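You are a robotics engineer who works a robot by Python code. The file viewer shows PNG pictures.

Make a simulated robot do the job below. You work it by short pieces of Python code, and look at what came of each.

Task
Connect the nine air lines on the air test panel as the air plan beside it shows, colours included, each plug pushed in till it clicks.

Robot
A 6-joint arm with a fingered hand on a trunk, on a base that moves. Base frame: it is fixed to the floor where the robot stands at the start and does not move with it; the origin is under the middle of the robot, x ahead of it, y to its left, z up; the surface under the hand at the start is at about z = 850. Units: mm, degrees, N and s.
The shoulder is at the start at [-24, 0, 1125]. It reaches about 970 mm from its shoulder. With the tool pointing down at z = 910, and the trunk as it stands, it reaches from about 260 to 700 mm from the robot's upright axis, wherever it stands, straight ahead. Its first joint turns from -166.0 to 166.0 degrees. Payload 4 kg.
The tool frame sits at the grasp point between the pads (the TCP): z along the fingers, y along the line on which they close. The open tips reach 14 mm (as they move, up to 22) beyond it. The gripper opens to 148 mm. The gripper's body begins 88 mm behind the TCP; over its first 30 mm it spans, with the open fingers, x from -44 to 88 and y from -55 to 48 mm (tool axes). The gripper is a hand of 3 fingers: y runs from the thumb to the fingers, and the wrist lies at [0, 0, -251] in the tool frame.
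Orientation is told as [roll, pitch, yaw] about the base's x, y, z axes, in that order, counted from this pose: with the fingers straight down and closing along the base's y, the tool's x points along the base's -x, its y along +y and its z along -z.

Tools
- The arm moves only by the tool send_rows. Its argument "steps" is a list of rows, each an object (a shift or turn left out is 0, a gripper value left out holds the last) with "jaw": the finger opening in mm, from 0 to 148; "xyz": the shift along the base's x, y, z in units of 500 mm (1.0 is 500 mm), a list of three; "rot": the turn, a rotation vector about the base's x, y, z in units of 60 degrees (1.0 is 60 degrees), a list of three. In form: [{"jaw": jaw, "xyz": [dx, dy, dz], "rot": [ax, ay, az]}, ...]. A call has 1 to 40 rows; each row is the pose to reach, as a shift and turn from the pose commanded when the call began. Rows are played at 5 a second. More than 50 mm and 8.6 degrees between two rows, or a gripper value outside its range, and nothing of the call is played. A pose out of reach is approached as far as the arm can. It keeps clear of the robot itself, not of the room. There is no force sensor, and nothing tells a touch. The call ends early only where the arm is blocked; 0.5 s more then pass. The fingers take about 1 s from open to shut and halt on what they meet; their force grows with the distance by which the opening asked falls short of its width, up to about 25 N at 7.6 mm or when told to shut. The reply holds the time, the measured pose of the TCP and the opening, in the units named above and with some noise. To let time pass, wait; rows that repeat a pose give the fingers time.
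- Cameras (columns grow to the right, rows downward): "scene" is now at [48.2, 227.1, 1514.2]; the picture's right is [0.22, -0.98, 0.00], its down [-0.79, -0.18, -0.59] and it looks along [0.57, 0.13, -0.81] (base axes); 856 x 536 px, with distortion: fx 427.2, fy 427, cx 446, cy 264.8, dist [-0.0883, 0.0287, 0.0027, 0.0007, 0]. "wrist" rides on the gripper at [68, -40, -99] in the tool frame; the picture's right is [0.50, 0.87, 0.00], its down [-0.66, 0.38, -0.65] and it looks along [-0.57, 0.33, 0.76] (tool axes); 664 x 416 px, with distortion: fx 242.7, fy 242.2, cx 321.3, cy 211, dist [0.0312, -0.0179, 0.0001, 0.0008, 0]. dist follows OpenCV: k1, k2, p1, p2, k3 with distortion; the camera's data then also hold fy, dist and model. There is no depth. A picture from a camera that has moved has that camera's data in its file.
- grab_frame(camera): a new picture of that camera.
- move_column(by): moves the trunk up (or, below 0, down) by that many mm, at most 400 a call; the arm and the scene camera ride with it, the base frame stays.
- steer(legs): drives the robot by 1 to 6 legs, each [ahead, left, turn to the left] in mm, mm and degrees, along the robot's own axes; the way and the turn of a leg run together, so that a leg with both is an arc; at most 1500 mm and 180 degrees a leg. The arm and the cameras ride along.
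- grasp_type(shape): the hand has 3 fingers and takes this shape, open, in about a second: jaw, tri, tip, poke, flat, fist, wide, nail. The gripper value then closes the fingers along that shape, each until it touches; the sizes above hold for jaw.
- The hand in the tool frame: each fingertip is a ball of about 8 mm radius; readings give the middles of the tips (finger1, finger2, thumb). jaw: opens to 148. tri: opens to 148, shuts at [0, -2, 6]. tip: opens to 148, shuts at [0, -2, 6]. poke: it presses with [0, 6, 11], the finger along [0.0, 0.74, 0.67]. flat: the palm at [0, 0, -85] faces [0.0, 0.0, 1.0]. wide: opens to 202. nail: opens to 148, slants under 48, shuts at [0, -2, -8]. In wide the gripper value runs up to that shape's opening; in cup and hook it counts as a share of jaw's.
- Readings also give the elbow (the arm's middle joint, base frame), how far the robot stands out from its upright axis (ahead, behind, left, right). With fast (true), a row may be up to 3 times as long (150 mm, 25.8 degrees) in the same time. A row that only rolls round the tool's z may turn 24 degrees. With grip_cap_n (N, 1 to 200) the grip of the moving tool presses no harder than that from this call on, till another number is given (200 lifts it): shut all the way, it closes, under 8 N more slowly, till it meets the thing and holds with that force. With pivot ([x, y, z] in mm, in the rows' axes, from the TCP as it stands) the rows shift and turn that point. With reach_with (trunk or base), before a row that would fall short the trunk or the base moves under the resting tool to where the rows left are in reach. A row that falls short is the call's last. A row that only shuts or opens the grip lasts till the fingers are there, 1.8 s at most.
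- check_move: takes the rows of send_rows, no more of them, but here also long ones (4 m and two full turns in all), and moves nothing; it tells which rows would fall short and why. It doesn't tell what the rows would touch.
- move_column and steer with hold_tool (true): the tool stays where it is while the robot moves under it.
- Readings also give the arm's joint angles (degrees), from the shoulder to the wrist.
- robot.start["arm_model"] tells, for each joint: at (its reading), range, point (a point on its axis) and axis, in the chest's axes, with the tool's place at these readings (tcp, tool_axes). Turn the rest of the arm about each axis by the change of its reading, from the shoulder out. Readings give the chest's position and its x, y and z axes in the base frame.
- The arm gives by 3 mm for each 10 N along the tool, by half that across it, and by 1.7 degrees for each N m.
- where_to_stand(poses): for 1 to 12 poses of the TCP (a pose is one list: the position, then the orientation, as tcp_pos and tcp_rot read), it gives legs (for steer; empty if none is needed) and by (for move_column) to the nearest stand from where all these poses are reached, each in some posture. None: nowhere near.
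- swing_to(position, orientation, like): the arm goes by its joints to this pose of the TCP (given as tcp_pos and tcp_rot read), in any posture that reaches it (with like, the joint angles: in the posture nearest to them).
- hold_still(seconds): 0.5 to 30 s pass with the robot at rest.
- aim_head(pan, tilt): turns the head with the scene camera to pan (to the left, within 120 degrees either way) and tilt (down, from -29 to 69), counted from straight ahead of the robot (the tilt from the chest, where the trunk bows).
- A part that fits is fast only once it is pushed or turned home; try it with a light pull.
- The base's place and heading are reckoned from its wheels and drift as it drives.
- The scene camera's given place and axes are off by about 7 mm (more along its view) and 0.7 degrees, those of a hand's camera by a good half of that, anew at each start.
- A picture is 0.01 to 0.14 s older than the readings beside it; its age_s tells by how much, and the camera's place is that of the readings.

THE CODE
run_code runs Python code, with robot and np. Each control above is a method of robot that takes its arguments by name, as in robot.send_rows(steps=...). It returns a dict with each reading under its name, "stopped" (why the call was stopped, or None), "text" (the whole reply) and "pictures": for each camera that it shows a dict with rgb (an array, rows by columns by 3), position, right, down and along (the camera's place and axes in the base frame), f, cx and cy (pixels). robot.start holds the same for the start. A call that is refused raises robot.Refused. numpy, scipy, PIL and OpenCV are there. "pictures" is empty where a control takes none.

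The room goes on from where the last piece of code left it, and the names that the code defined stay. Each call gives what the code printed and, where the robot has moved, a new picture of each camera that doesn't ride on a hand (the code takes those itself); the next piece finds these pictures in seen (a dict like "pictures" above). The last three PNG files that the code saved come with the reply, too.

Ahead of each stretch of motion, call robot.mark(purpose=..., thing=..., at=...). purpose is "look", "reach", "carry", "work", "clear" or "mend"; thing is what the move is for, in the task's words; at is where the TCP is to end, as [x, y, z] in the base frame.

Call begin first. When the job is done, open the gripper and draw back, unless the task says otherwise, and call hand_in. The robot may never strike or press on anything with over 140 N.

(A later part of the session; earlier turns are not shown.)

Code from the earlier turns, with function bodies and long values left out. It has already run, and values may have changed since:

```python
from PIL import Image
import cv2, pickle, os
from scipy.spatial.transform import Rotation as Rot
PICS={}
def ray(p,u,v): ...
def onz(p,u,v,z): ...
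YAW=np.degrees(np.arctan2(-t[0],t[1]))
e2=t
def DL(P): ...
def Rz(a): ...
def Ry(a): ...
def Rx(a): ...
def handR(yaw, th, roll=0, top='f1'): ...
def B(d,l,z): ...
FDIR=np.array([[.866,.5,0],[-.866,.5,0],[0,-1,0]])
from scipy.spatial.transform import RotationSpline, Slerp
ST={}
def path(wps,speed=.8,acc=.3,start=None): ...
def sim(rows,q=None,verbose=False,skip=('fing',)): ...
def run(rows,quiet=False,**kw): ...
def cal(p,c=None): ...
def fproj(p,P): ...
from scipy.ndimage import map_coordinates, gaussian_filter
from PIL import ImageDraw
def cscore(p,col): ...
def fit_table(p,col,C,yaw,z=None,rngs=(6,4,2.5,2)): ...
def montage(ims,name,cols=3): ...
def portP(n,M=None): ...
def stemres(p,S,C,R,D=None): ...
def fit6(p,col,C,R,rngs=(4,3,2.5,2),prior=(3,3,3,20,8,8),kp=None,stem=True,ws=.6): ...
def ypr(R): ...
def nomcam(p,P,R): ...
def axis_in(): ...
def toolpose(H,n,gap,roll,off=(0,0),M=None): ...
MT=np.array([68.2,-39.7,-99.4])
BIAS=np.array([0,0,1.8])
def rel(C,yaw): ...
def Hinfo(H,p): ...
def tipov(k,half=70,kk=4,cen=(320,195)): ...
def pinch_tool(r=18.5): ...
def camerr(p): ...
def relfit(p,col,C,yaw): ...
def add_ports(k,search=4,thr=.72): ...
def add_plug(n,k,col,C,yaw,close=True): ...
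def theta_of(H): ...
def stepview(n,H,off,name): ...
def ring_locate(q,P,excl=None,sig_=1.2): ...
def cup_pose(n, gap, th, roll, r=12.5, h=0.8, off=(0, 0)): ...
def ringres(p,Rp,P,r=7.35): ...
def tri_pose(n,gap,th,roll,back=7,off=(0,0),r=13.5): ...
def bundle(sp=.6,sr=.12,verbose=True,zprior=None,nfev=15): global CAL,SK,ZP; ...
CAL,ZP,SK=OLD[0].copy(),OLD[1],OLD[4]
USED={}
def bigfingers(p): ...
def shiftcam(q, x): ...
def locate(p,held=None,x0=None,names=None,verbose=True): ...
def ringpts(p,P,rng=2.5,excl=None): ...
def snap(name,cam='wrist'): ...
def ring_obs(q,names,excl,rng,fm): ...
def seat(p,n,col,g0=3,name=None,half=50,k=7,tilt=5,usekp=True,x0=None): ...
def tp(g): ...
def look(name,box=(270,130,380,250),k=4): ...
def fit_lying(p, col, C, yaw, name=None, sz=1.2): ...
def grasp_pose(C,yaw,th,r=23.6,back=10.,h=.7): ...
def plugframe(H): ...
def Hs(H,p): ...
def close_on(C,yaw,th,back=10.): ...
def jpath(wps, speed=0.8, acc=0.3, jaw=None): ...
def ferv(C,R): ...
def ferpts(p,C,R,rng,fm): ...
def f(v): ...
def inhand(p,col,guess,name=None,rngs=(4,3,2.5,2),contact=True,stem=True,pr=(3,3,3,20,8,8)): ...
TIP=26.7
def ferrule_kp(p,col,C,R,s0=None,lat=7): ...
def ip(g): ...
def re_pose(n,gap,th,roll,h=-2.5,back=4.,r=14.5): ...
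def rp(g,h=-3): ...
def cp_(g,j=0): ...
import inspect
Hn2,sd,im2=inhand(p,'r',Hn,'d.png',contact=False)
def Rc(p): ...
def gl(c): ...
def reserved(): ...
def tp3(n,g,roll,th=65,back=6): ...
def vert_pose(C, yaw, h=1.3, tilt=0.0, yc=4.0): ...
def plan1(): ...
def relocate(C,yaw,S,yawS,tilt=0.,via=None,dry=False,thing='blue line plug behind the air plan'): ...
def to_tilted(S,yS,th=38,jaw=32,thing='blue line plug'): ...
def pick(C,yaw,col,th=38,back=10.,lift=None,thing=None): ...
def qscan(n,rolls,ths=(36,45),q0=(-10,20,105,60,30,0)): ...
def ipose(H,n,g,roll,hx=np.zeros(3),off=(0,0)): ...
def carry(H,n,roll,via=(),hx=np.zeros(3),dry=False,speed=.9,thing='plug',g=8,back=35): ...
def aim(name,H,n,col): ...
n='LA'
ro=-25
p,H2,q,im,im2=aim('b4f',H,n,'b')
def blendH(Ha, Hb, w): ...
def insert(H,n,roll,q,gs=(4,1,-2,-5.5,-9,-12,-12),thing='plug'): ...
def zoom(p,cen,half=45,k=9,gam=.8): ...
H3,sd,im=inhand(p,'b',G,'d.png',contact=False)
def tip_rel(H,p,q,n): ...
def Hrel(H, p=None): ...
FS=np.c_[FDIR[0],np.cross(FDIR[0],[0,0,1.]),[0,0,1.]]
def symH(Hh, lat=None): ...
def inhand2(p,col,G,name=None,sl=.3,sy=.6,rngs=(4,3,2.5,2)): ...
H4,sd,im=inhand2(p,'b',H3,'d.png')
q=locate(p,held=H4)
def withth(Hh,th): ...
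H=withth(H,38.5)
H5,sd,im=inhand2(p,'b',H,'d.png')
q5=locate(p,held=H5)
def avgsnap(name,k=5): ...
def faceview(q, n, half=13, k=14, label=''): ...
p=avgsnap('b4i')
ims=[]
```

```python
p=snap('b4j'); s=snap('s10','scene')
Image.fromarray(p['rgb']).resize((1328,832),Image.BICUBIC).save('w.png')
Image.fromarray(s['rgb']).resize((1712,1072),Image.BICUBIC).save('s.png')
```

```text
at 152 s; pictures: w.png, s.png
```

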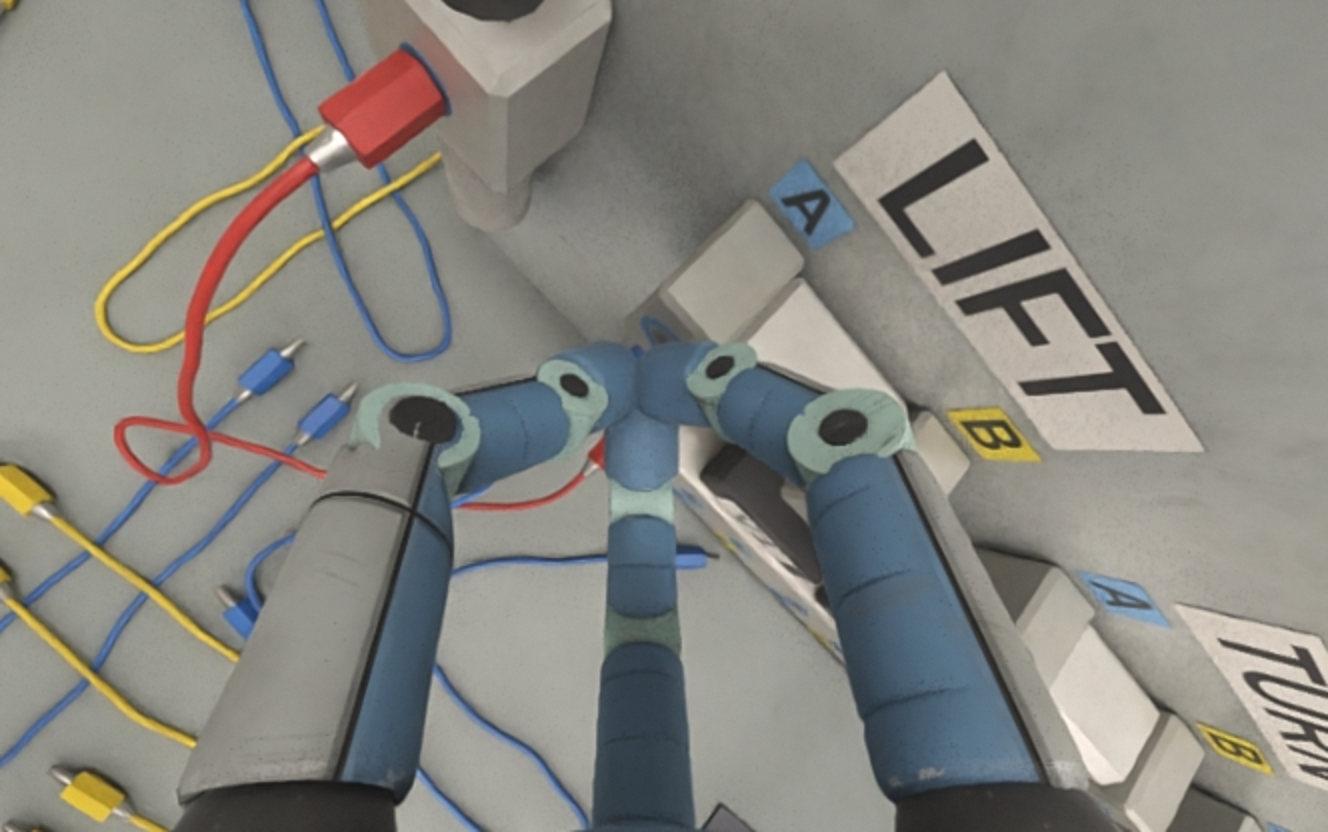

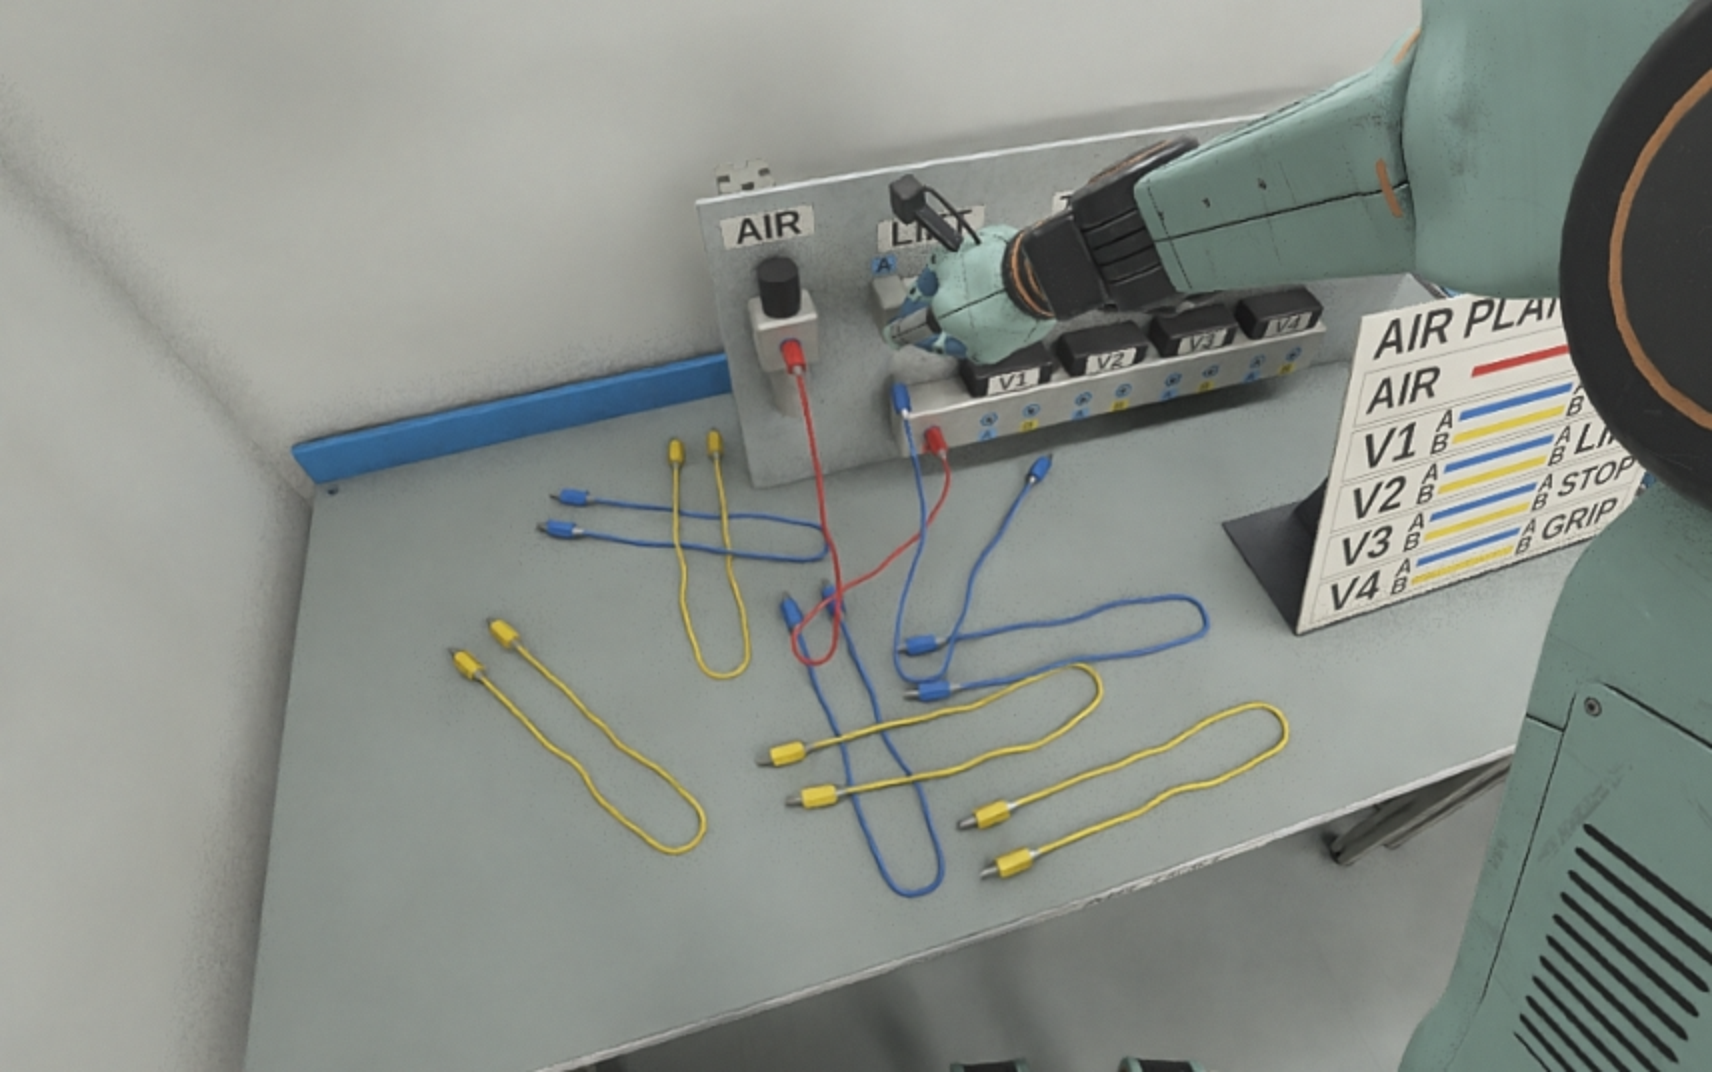

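```python
ims=[]
for nm in ('n1','n3_5','n4','n6','n7','n8'):
    pp=PICS[nm]; print(nm,pp['tips'].ravel(),DL(pp['P']))
    im=Image.fromarray(pp['rgb']).crop((240,125,400,265)).resize((640,560),Image.BICUBIC); ImageDraw.Draw(im).text((3,3),nm,fill=(255,255,0)); ims.append(im)
montage(ims,'c.png')
Image.fromarray(PICS['n8']['rgb']).resize((1328,832),Image.BICUBIC).save('w.png')
for nm in ('s9','s8'):
    print(nm,PICS[nm]['tips'].ravel())
Image.fromarray(PICS['s9']['rgb']).resize((1712,1072),Image.BICUBIC).save('s.png')
```

```text
n1 [ 20.5  11.6  -7.8 -20.4  11.7  -7.8  -0.2 -23.6  -7.8] [682.2  10.5 908.6]
n3_5 [ 20.5  11.6  -7.8 -20.4  11.7  -7.8  -0.2 -23.3  -9.3] [692.9  19.1 860.2]
n4 [ 10.2   7.9 -10.5 -12.7   7.7  -9.5  -0.5 -15.3  -8.6] [693.5  19.2 858. ]
n6 [ 11.3   5.  -10.4 -12.7   7.7  -9.5   0.3 -15.   -9.1] [693.9  19.2 891.9]
n7 [  7.3   4.5 -12.  -11.4   8.1  -8.    0.  -14.9  -8.5] [694.1  19.3 891.8]
n8 [  5.5   4.4 -13.2 -11.4   8.1  -8.    0.  -14.9  -8.5] [694.1  19.3 891.8]
s9 [ 20.5  11.6  -7.8 -20.4  11.7  -7.8  -0.2 -23.6  -7.8]
s8 [ 11.3   6.9   4.6 -10.1   6.1   5.6  -0.4 -13.9   5.9]
at 152 s; pictures: c.png, w.png, s.png
```

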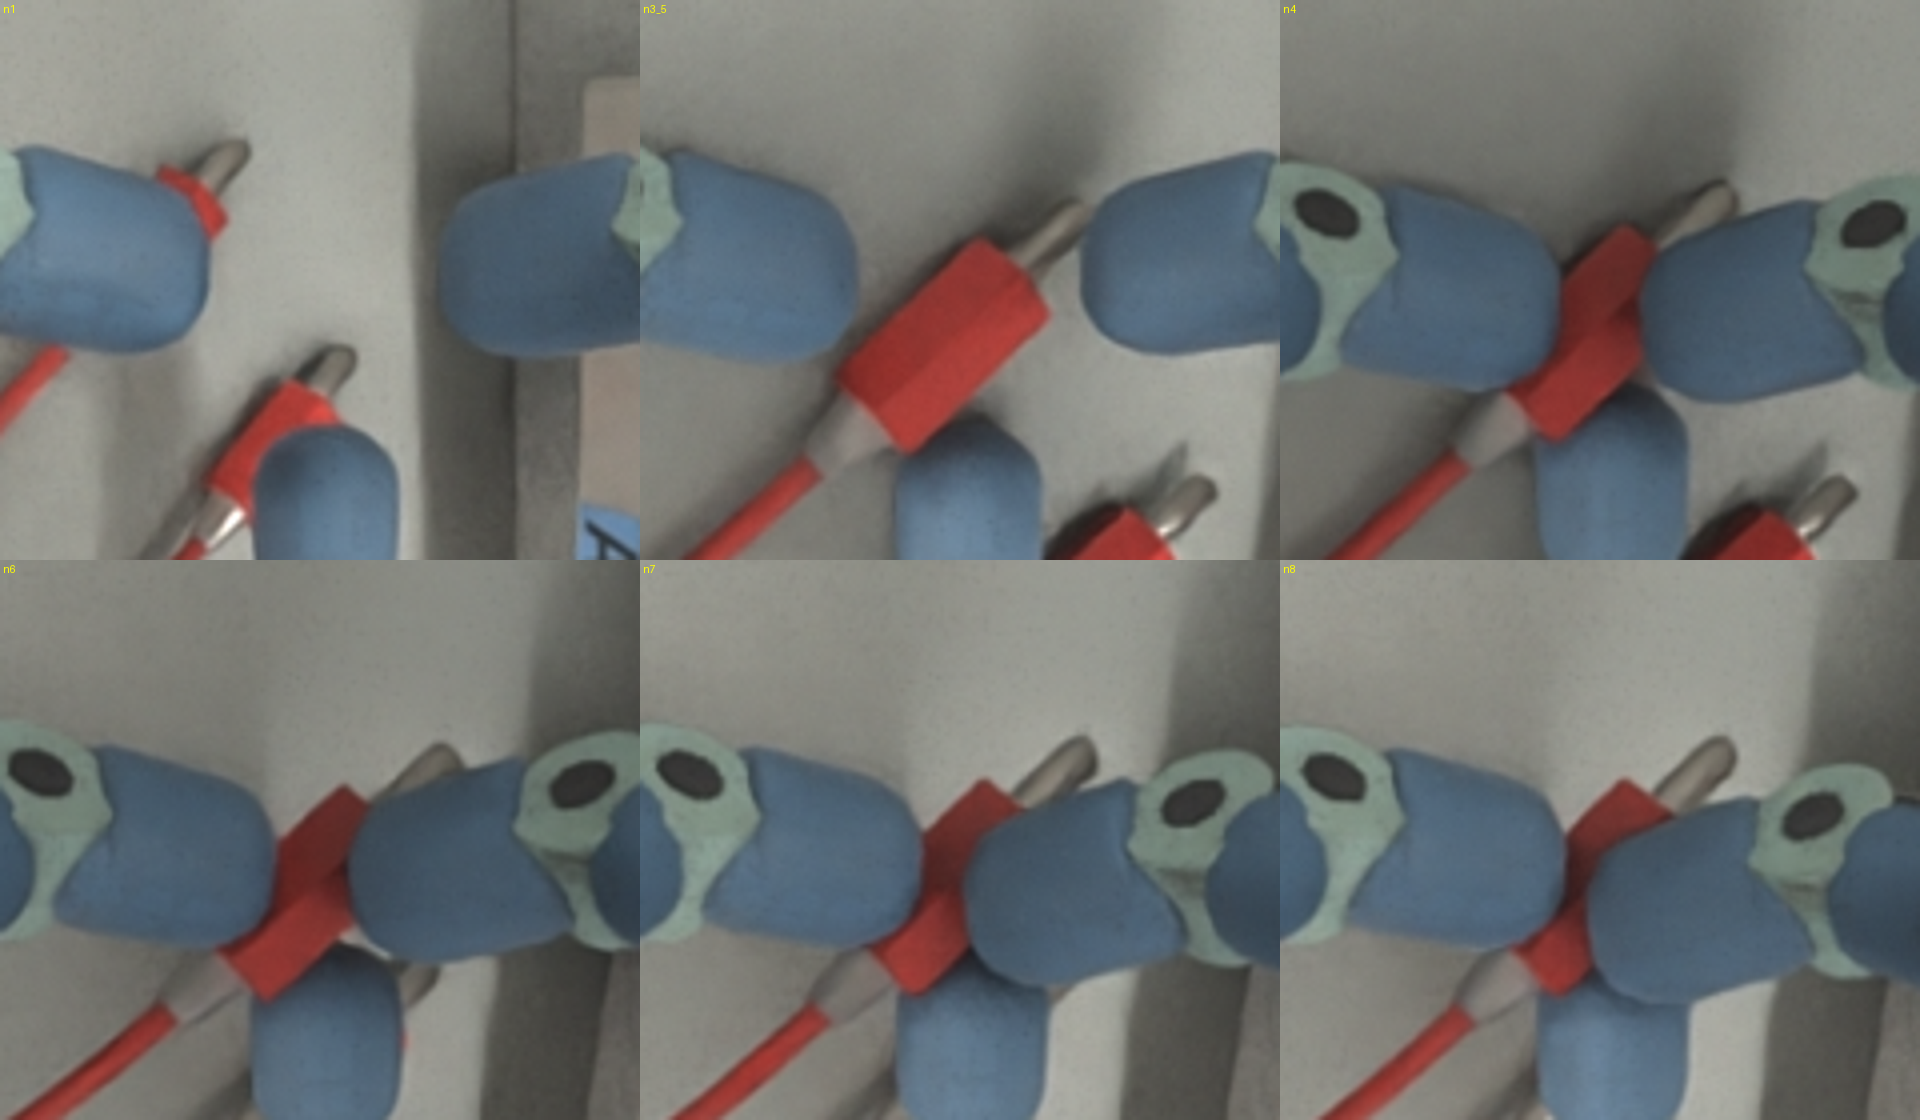

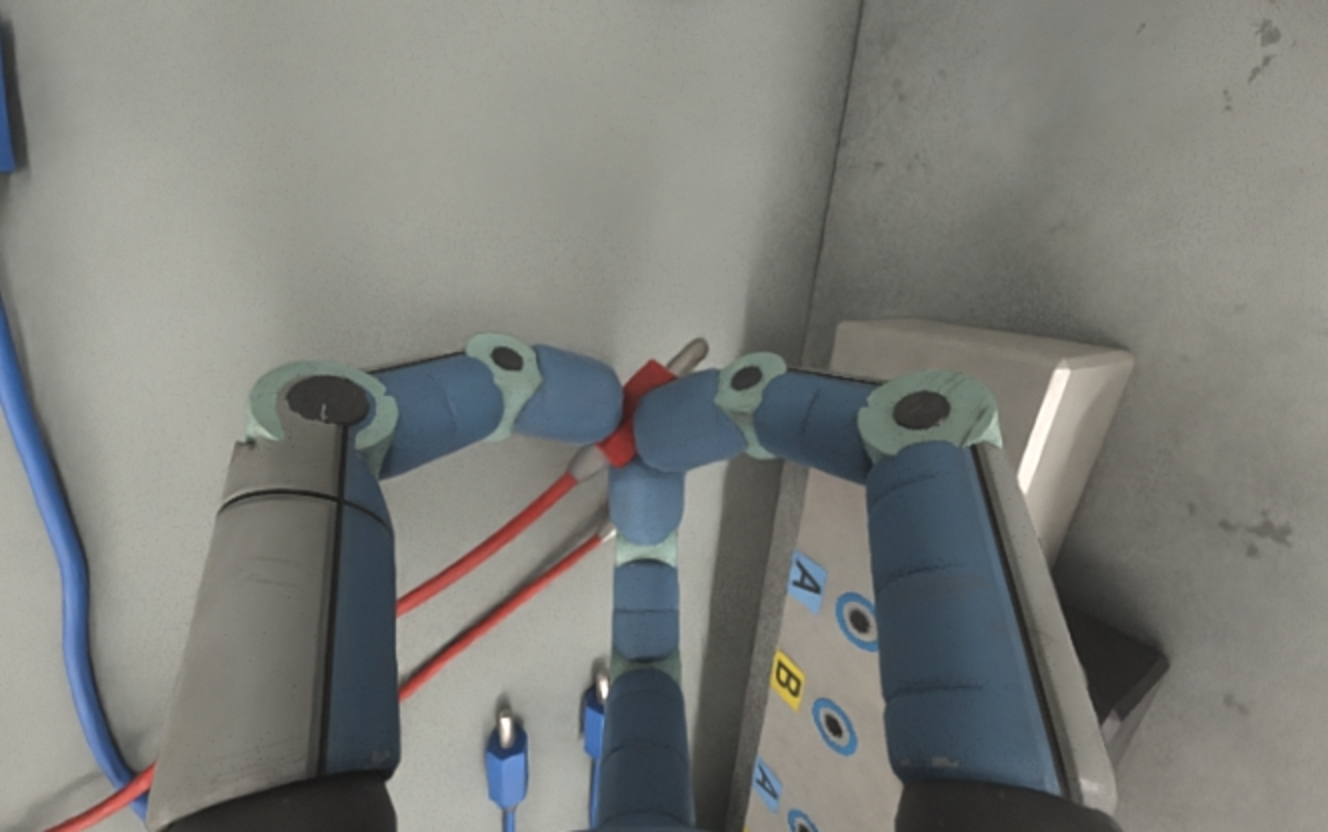

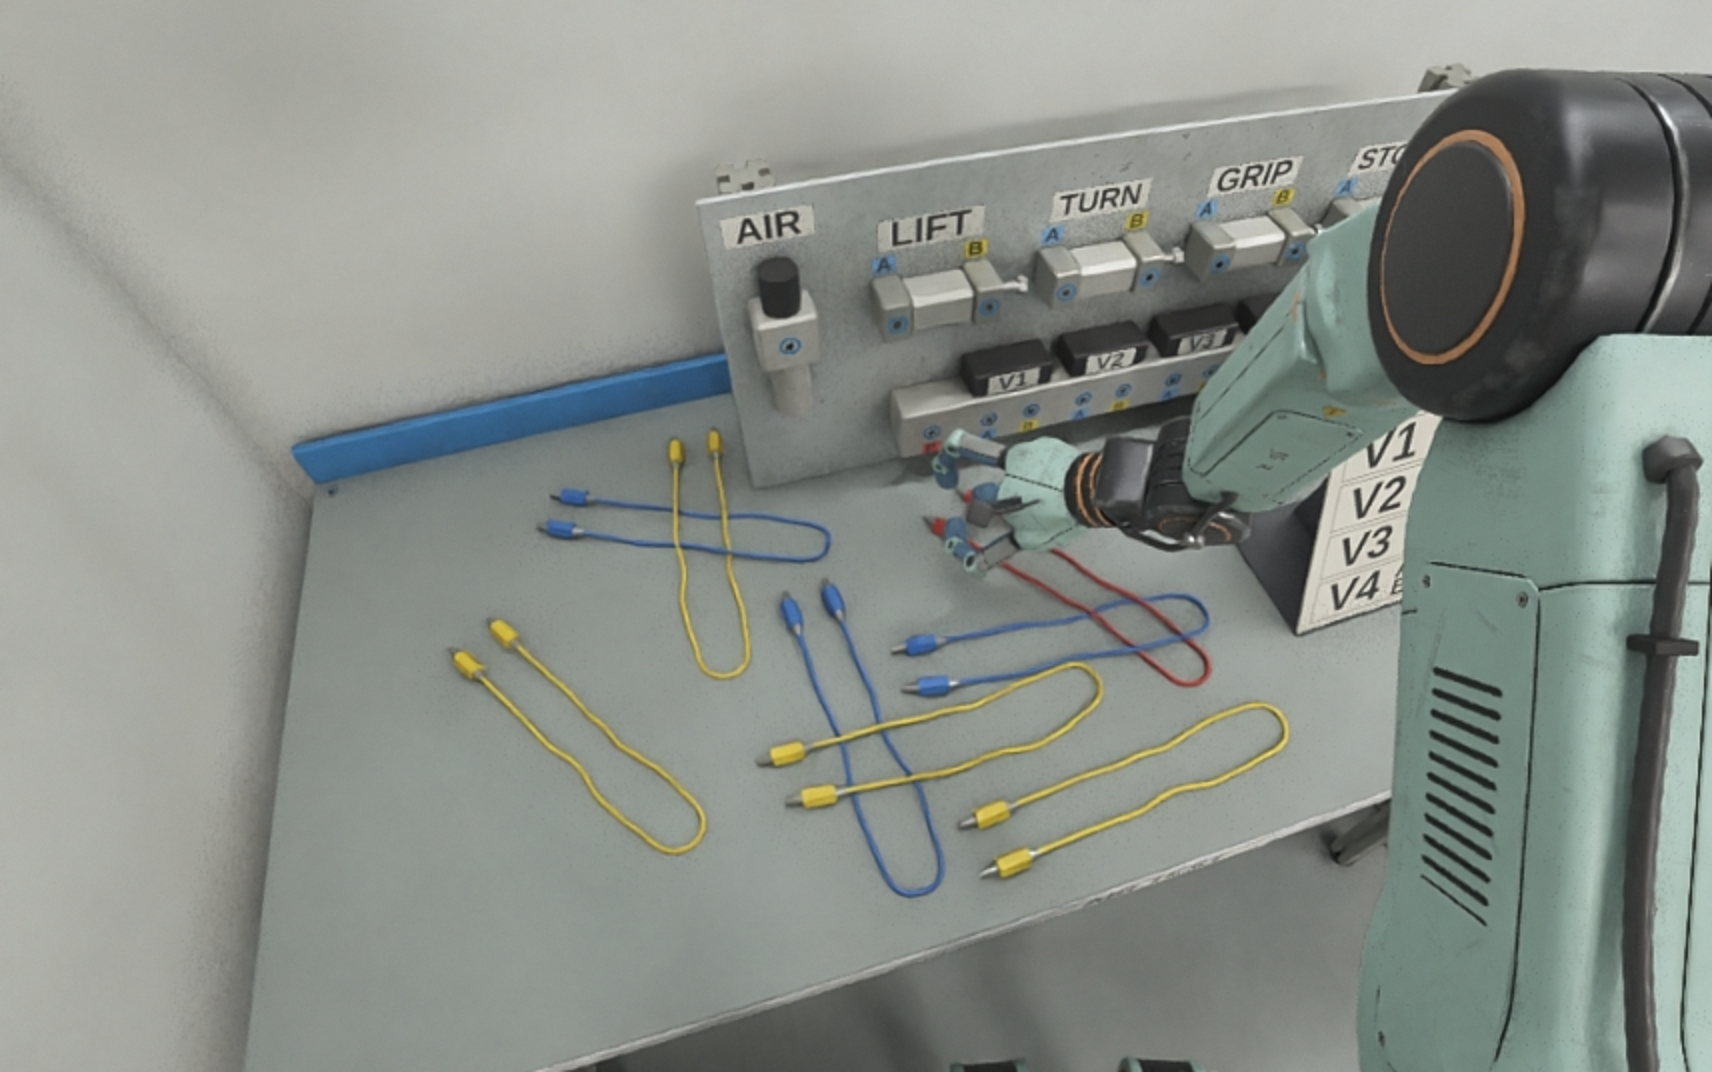

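```python
def discs(pp):
    g=cv2.GaussianBlur(pp['rgb'].astype('f4'),(0,0),.6); Y=g.mean(2); green=((g[...,1]-g[...,0])/(Y+20)>.06)&(g[...,1]>g[...,2])
    m=((Y<62)&(np.abs(g[...,2]-g[...,0])<14)).astype('u1'); nlab,lab,st,cen=cv2.connectedComponentsWithStats(m); out=[]
    for i in range(1,nlab):
        if 25<st[i,4]<1200 and 150<cen[i,1]<235:
            ringm=cv2.dilate((lab==i).astype('u1'),np.ones((7,7),'u1'))>0; ringm&=lab!=i
            if green[ringm].mean()>.3: out.append((cen[i],st[i,4]))
    return sorted(out,key=lambda t:t[0][0])
def fingergeo(nm,w=8.3):
    pp=PICS[nm]; q=nomcam(pp,np.zeros(3),np.eye(3)); res=[]
    for c,a in discs(pp):
        fi=2 if c[0]<321 else 0; f=FDIR[fi]; nrm=np.cross(f,[0,0,1.]); nrm*=np.sign(nrm@MT)
        v=ray(q,c); v=v[1] if isinstance(v,tuple) else v; v=np.ravel(v); X=MT+v*(w-MT@nrm)/(v@nrm); T=pp['tips'][fi]
        res.append(('th' if fi==2 else 'f1',int(a),round(X@f,1),round(X[2],1),'tip',round(T@f,1),T[2],'len',round(np.hypot(X@f-T@f,X[2]-T[2]),1),'slant',round(np.degrees(np.arctan2(X@f-T@f,T[2]-X[2])))))
    return res
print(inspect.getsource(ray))
for nm in ('n1','n4','n6','n7','n8','b4d','b4f','a3'):
    print(nm)
    for r_ in fingergeo(nm): print('   ',*r_)
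```

```text
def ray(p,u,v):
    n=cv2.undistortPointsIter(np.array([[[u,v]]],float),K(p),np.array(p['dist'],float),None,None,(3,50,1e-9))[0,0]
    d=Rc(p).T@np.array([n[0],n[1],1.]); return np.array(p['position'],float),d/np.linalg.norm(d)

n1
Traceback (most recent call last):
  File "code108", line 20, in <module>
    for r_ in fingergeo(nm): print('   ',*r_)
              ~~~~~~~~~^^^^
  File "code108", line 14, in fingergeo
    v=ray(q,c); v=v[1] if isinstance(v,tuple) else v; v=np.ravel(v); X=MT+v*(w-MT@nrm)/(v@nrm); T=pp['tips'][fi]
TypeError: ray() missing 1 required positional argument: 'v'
at 152 s; pictures: none, as the robot has not moved
```

```python
def fingergeo(nm,w=8.3):
    pp=PICS[nm]; q=nomcam(pp,np.zeros(3),np.eye(3)); res=[]
    for c,a in discs(pp):
        fi=2 if c[0]<321 else 0; f=FDIR[fi]; nrm=np.cross(f,[0,0,1.]); nrm*=np.sign(nrm@MT)
        v=ray(q,*c)[1]; X=MT+v*(w-MT@nrm)/(v@nrm); T=pp['tips'][fi]
        res.append(('th' if fi==2 else 'f1',int(a),round(X@f,1),round(X[2],1),'tip',round(T@f,1),T[2],'len',round(np.hypot(X@f-T@f,X[2]-T[2]),1),'slant',round(np.degrees(np.arctan2(X@f-T@f,T[2]-X[2])))))
    return res
for nm in ('n1','n4','n6','n7','n8','b4d','b4f','a3'):
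    print(nm)
    for r_ in fingergeo(nm): print('   ',*r_)
zoom(PICS['n1'],(321,200),half=150,k=4)[0].save('c.png')
```

```text
n1
    th 39 46.2 -15.3 tip 23.6 -7.8 len 23.9 slant 72
    f1 130 45.0 -18.7 tip 23.6 -7.8 len 24.0 slant 63
    f1 283 62.1 -48.3 tip 23.6 -7.8 len 55.9 slant 44
n4
    th 38 48.9 -52.0 tip 15.3 -8.6 len 54.9 slant 38
    th 91 46.5 -51.5 tip 15.3 -8.6 len 53.1 slant 36
    th 122 36.9 -17.0 tip 15.3 -8.6 len 23.2 slant 69
    f1 125 35.6 -18.4 tip 12.8 -10.5 len 24.1 slant 71
    f1 111 46.6 -49.3 tip 12.8 -10.5 len 51.4 slant 41
    f1 438 56.3 -44.9 tip 12.8 -10.5 len 55.5 slant 52
n6
    th 88 47.1 -51.8 tip 15.0 -9.1 len 53.4 slant 37
    th 121 37.4 -17.3 tip 15.0 -9.1 len 23.9 slant 70
    f1 122 34.5 -17.4 tip 12.3 -10.4 len 23.3 slant 72
    f1 439 55.8 -44.4 tip 12.3 -10.4 len 55.2 slant 52
n7
    th 110 36.6 -17.0 tip 14.9 -8.5 len 23.3 slant 68
    f1 109 31.2 -18.3 tip 8.6 -12.0 len 23.5 slant 74
    f1 79 44.3 -48.8 tip 8.6 -12.0 len 51.3 slant 44
    f1 391 53.6 -43.9 tip 8.6 -12.0 len 55.2 slant 55
n8
    th 37 46.2 -51.6 tip 14.9 -8.5 len 53.3 slant 36
    th 103 36.1 -17.2 tip 14.9 -8.5 len 22.9 slant 68
    f1 104 29.0 -19.0 tip 7.0 -13.2 len 22.8 slant 75
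    f1 366 52.1 -43.6 tip 7.0 -13.2 len 54.4 slant 56
b4d
    th 85 34.9 -16.2 tip 23.8 6.6 len 25.3 slant 26
    f1 92 41.1 -12.0 tip 24.2 6.1 len 24.8 slant 43
    f1 343 53.1 -43.6 tip 24.2 6.1 len 57.5 slant 30
b4f
    th 86 24.6 -16.0 tip 11.7 4.8 len 24.5 slant 32
    f1 82 23.5 -13.4 tip 4.7 2.1 len 24.3 slant 51
    f1 278 41.6 -41.7 tip 4.7 2.1 len 57.2 slant 40
a3
    th 76 22.8 -16.9 tip 9.8 4.6 len 25.1 slant 31
    f1 67 25.5 -13.0 tip 7.1 4.5 len 25.4 slant 46
    f1 36 40.4 -43.9 tip 7.1 4.5 len 58.8 slant 35
at 152 s; pictures: c.png
```

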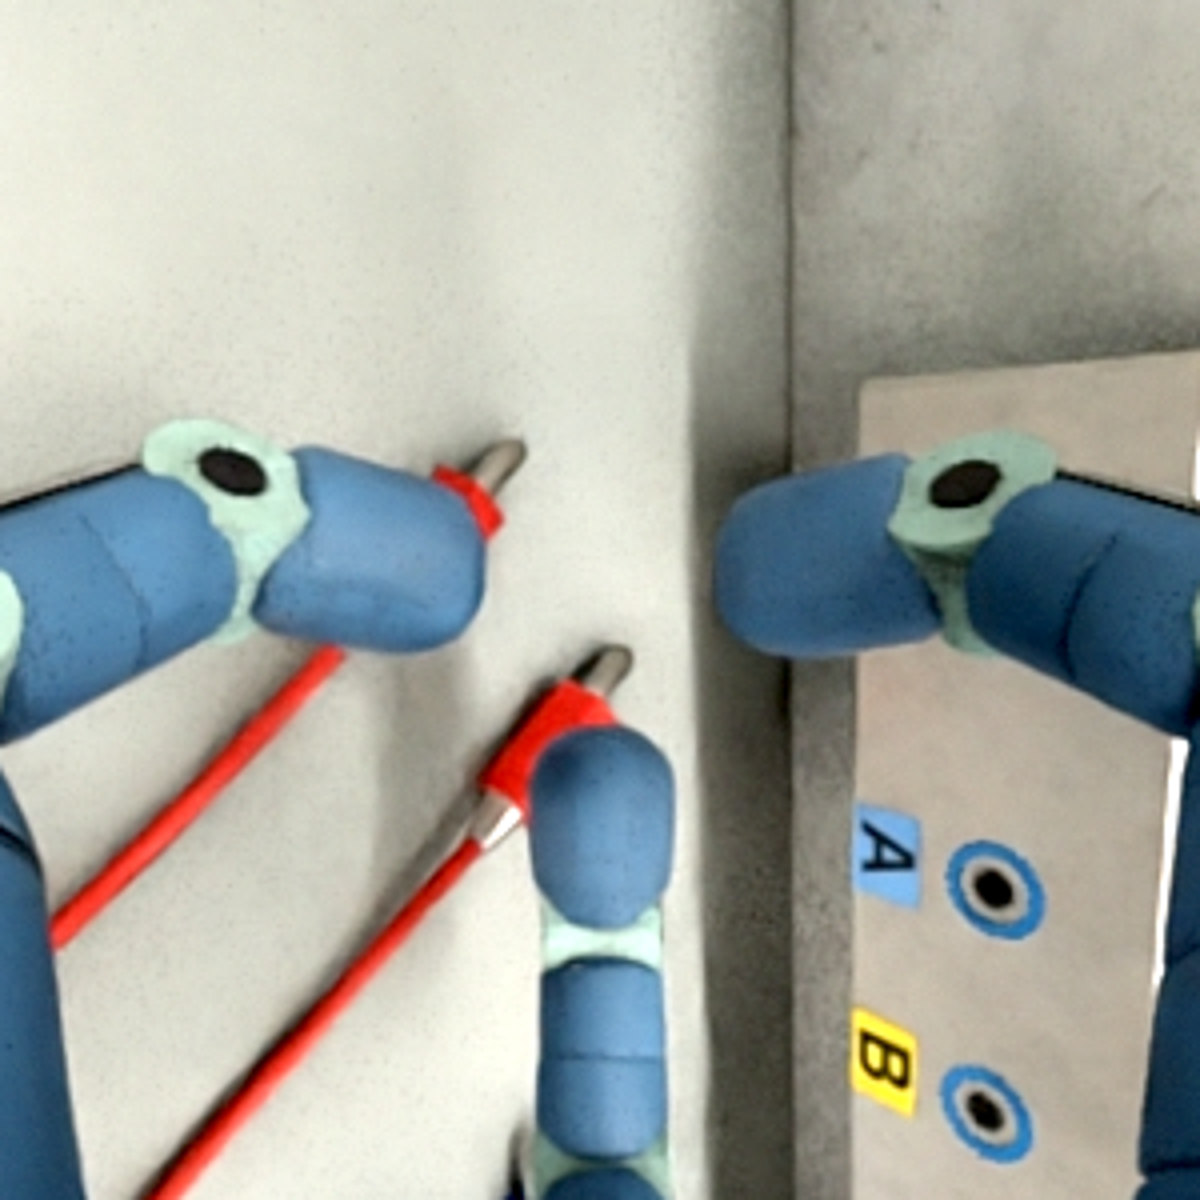

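```python
s=PICS['s10']; p=PICS['b4j']
zoom(s,(480,225),half=60,k=8)[0].save('c.png'); zoom(p,(325,230),half=70,k=7)[0].save('d.png')
cs=cal(s)
o=fit_table(cs,'b',onz(cs,520.5,233,ZP),YAW-25); print(DL(o[0]),o[1]-YAW,o[3])
q=locate(p); o2=fit_table(q,'b',o[0],o[1]); print(o2 and (DL(o2[0]),o2[1]-YAW,o2[3]))
O_,v_=ray(cs,450,199)
for z in (900,930,960,990,1020): X=O_+v_*(z-O_[2])/v_[2]; print(DL(X),fproj(q,X))
```

```text
[725.  -97.1 859.9] -48.41331776199705 0.2802676353692704
hand off [ 0.5  1.4 -1.2 -0.1  0.1 -0.1] sd [0.2 0.2 0.5] {'AIR': 14, 'LA': 22} score 35
(array([ 732.8, -100.9,  859.9]), np.float64(-49.827863656770155), 0.26414460006191115)
[823.2  17.3 900. ] [[338.2 175.2]]
[794.8  26.5 930. ] [[326.  181.5]]
[766.4  35.8 960. ] [[310.1 189.6]]
[738.  45. 990.] [[288.8 200.6]]
[ 709.5   54.3 1020. ] [[258.6 216.1]]
at 152 s; pictures: c.png, d.png
```

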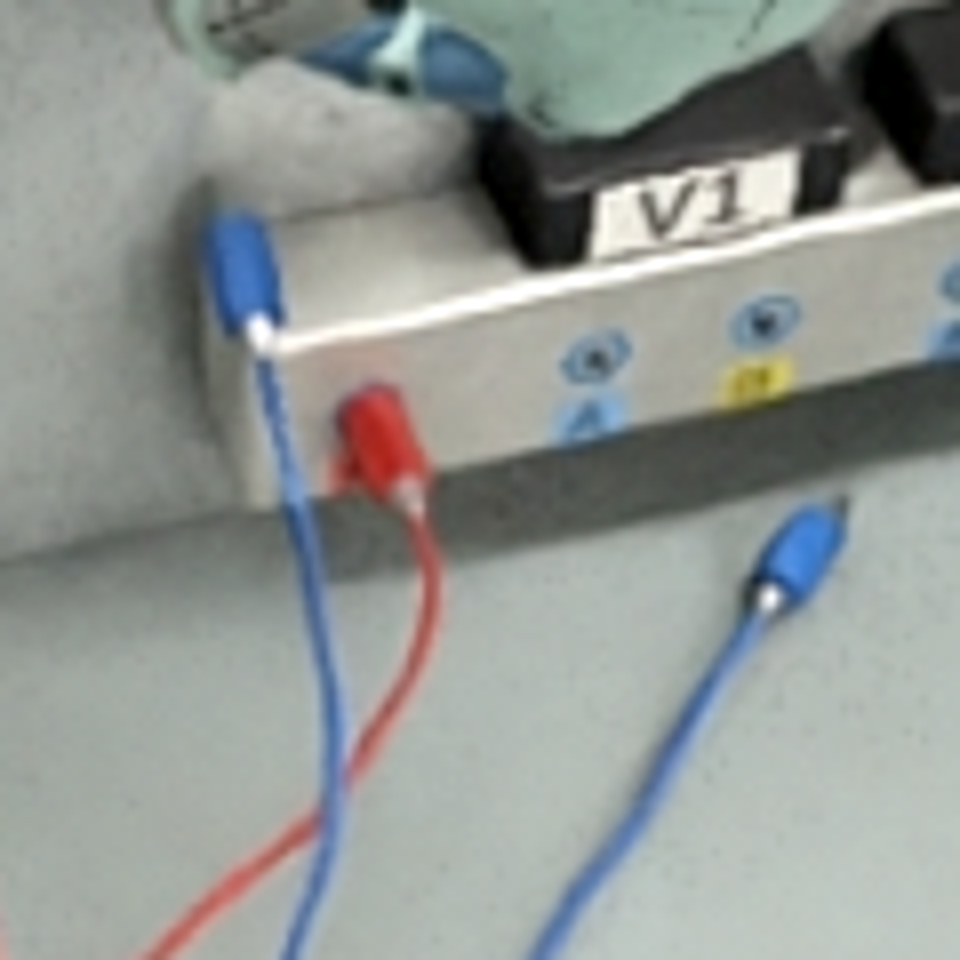

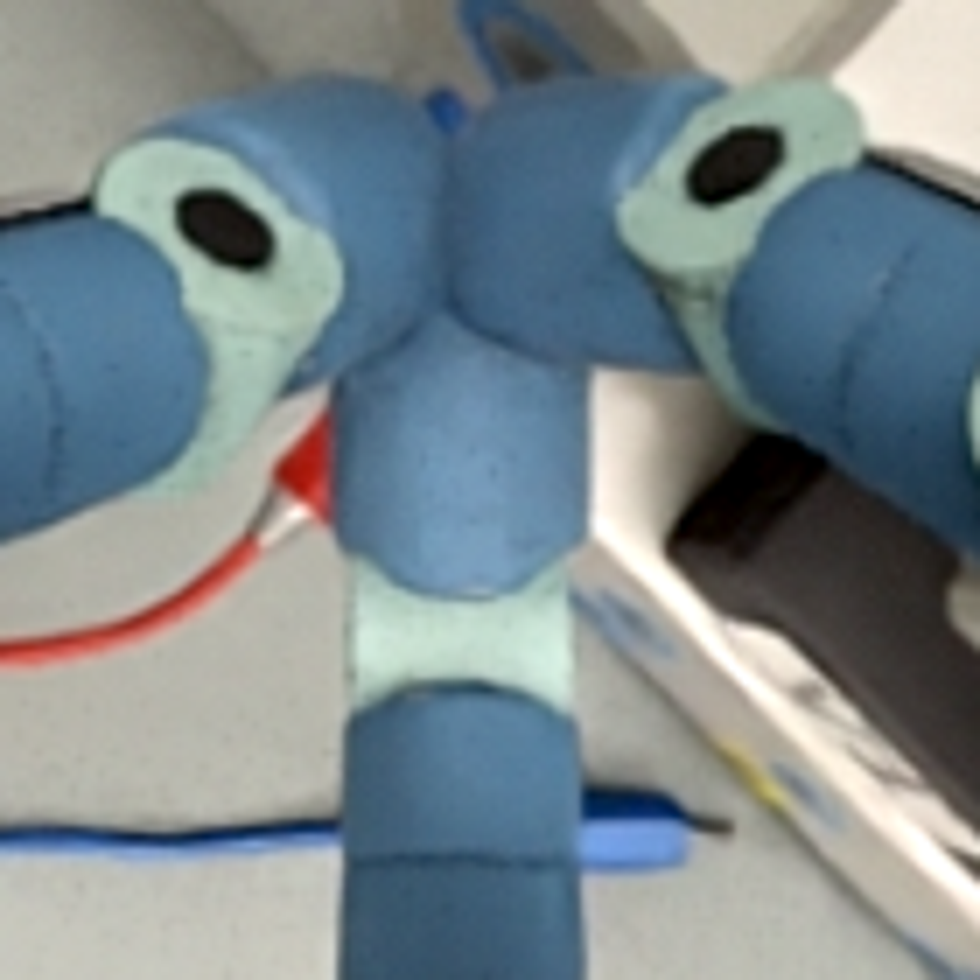

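```python
def cageR(yaw,th,roll=0): return Rz(yaw)@Rx(-roll)@Ry(-th)@handR(-30,0)
# hose in the scene picture
def trace(pp,col,rows_,x0,w=5):
    sc=gaussian_filter(cscore(pp,col),.6); out=[]
    for y in rows_:
        xs=np.arange(int(round(x0))-w,int(round(x0))+w+1); v=np.clip(sc[y,xs]-.5*sc[y,xs].max(),0,None); x0=(v*xs).sum()/v.sum(); out.append((x0,y))
    return np.array(out)
HS=trace(s,'b',range(211,250,3),453); print(HS)
for u,v in HS[::2]:
    O_,v_=ray(cs,u,v); X=O_+v_*(37-O_@e2)/(v_@e2); print(DL(X)+[6.6,-5.6,0])
G=B(722,31,952); Rh=cageR(YAW,25,-10)
Pa=G-Rh@[0,-4,6.]-Rh[:,2]*30-BIAS
rows=[(a_,b_,30) for a_,b_,_ in path([(ST['cP']-axis_in()*22,ST['cR'],30),(Pa+B(-8,0,45),Slerp([0,1],Rot.from_matrix([ST['cR'],Rh]))(.7).as_matrix(),30),(Pa,Rh,30)],speed=.9,acc=.35)]
rows[0]=rows[0][:2]+(4,)
sim(rows,verbose=True,skip=())
```

```text
[[452.9 211. ]
 [453.5 214. ]
 [454.1 217. ]
 [454.9 220. ]
 [455.8 223. ]
 [456.3 226. ]
 [457.1 229. ]
 [457.9 232. ]
 [458.4 235. ]
 [458.8 238. ]
 [459.2 241. ]
 [459.8 244. ]
 [460.1 247. ]]
[751.5  31.4 950.5]
[744.   31.4 942.4]
[733.9  31.4 937. ]
[725.8  31.4 929.4]
[717.3  31.4 922.3]
[712.   31.4 911.3]
[705.7  31.4 901.3]
0 [ 718.1   37.7 1079. ] [ -8.4  14.3 110.   69.   25.5   1.9] 0.0 3 (27, 'cyl', 'fing-18')
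1 [ 707.    35.2 1073.9] [ -9.2  13.2 110.9  61.2  23.9  13.2] 0.0 11 (28, 'cyl', 'fing-18')
2 [ 701.    26.6 1052.9] [ -9.7  14.6 110.3  50.1  22.5  29.1] 0.0 16 (32, 'cyl', 'fing-18')
3 [ 698.8   21.4 1026.9] [-10.6  17.3 108.8  38.7  22.   45.7] 0.0 17 (29, 'cyl', 'fing-42')
4 [702.7  21.4 997.9] [-11.6  21.1 106.5  30.4  21.8  58.2] 0.0 13 (24, 'cyl', 'fing-42')
5 [706.8  21.4 981.6] [-12.1  23.5 104.8  26.7  22.   64. ] 0.0 6 (10, 'cyl', 'cam')
rows 6 end q [-12.1  23.5 104.8  26.7  22.   64. ] max dq 17 max err 0.0 clear (10, 'cyl', 'cam', 5)
at 152 s; pictures: none, as the robot has not moved
```

```python
def cageR(yaw,th,roll=0,tw=30): return Rz(yaw)@Rx(-roll)@Ry(-th)@handR(tw,0)
G=B(720,34,952); Rh=cageR(YAW,27,-12)
Pa=G-Rh@[0,0,6.]-Rh[:,2]*32-BIAS
rows=[(a_,b_,30) for a_,b_,_ in path([(ST['cP']-axis_in()*24,ST['cR'],30),(Pa+B(-6,5,45),Slerp([0,1],Rot.from_matrix([ST['cR'],Rh]))(.65).as_matrix(),30),(Pa,Rh,30)],speed=.9,acc=.35)]
rows[0]=rows[0][:2]+(4,)
qe=sim(rows+[(Pa+Rh[:,2]*32,Rh,30)],verbose=True,skip=())
robot.mark(purpose='mend',thing='blue line, its plug lying on the manifold',at=[float(v) for v in Pa])
run(rows[:2]+[rows[1]],grip_cap_n=8); pa=snap('h1'); run(rows[2:]+[rows[-1]]); pb=snap('h2')
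Image.fromarray(pa['rgb']).resize((1328,832),Image.BICUBIC).save('c.png'); Image.fromarray(pb['rgb']).resize((1328,832),Image.BICUBIC).save('d.png')
```

```text
0 [ 719.    37.7 1079. ] [ -8.5  14.4 109.9  68.9  25.5   2. ] 0.0 3 (26, 'cyl', 'fing-18')
1 [ 706.8   37.5 1076.9] [ -8.5  13.2 111.2  65.3  25.5   1.4] 0.0 4 (29, 'cyl', 'fing-18')
2 [ 701.5   36.2 1065.5] [ -8.9  13.8 110.8  59.3  25.3   0.5] 0.0 6 (31, 'cyl', 'fing-18')
3 [ 698.1   34.3 1048.5] [ -9.4  15.2 110.5  54.3  24.4  -1.5] 0.0 5 (34, 'cyl', 'fing-42')
4 [ 696.8   32.2 1030.8] [-10.   16.9 109.9  49.   23.4  -3. ] 0.0 5 (31, 'cyl', 'fing-42')
5 [ 697.8   30.  1010.8] [-10.8  19.1 109.1  43.4  21.9  -4.1] 0.0 6 (30, 'cyl', 'fing-42')
6 [700.7  28.  992.8] [-11.4  21.3 108.1  38.9  20.6  -4.7] 0.0 5 (27, 'cyl', 'fing-42')
7 [702.7  27.  983.3] [-11.8  22.5 107.5  36.4  19.9  -4.7] 0.0 2 (25, 'cyl', 'fing-42')
8 [717.3  32.9 955.4] [-12.5  27.  105.2  39.6  17.8  -7.5] 0.0 4 (14, 'manif', 'fing-18')
rows 9 end q [-12.5  27.  105.2  39.6  17.8  -7.5] max dq 6 max err 0.0 clear (14, 'manif', 'fing-18', 8)
t 153.1 tcp [ 705.6   37.9 1077.2] err [-1.2  0.5  0.3] rot err 0.19 open 29.5 q [ -8.5  12.9 111.4  65.3  25.6   1.3]
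t 154.8 tcp [700.4  28.1 984.1] err [-2.4  1.1  0.8] rot err 0.19 open 30.6 q [-11.7  22.1 107.8  37.1  20.   -5.2]
at 155 s; pictures: scene, c.png, d.png
```

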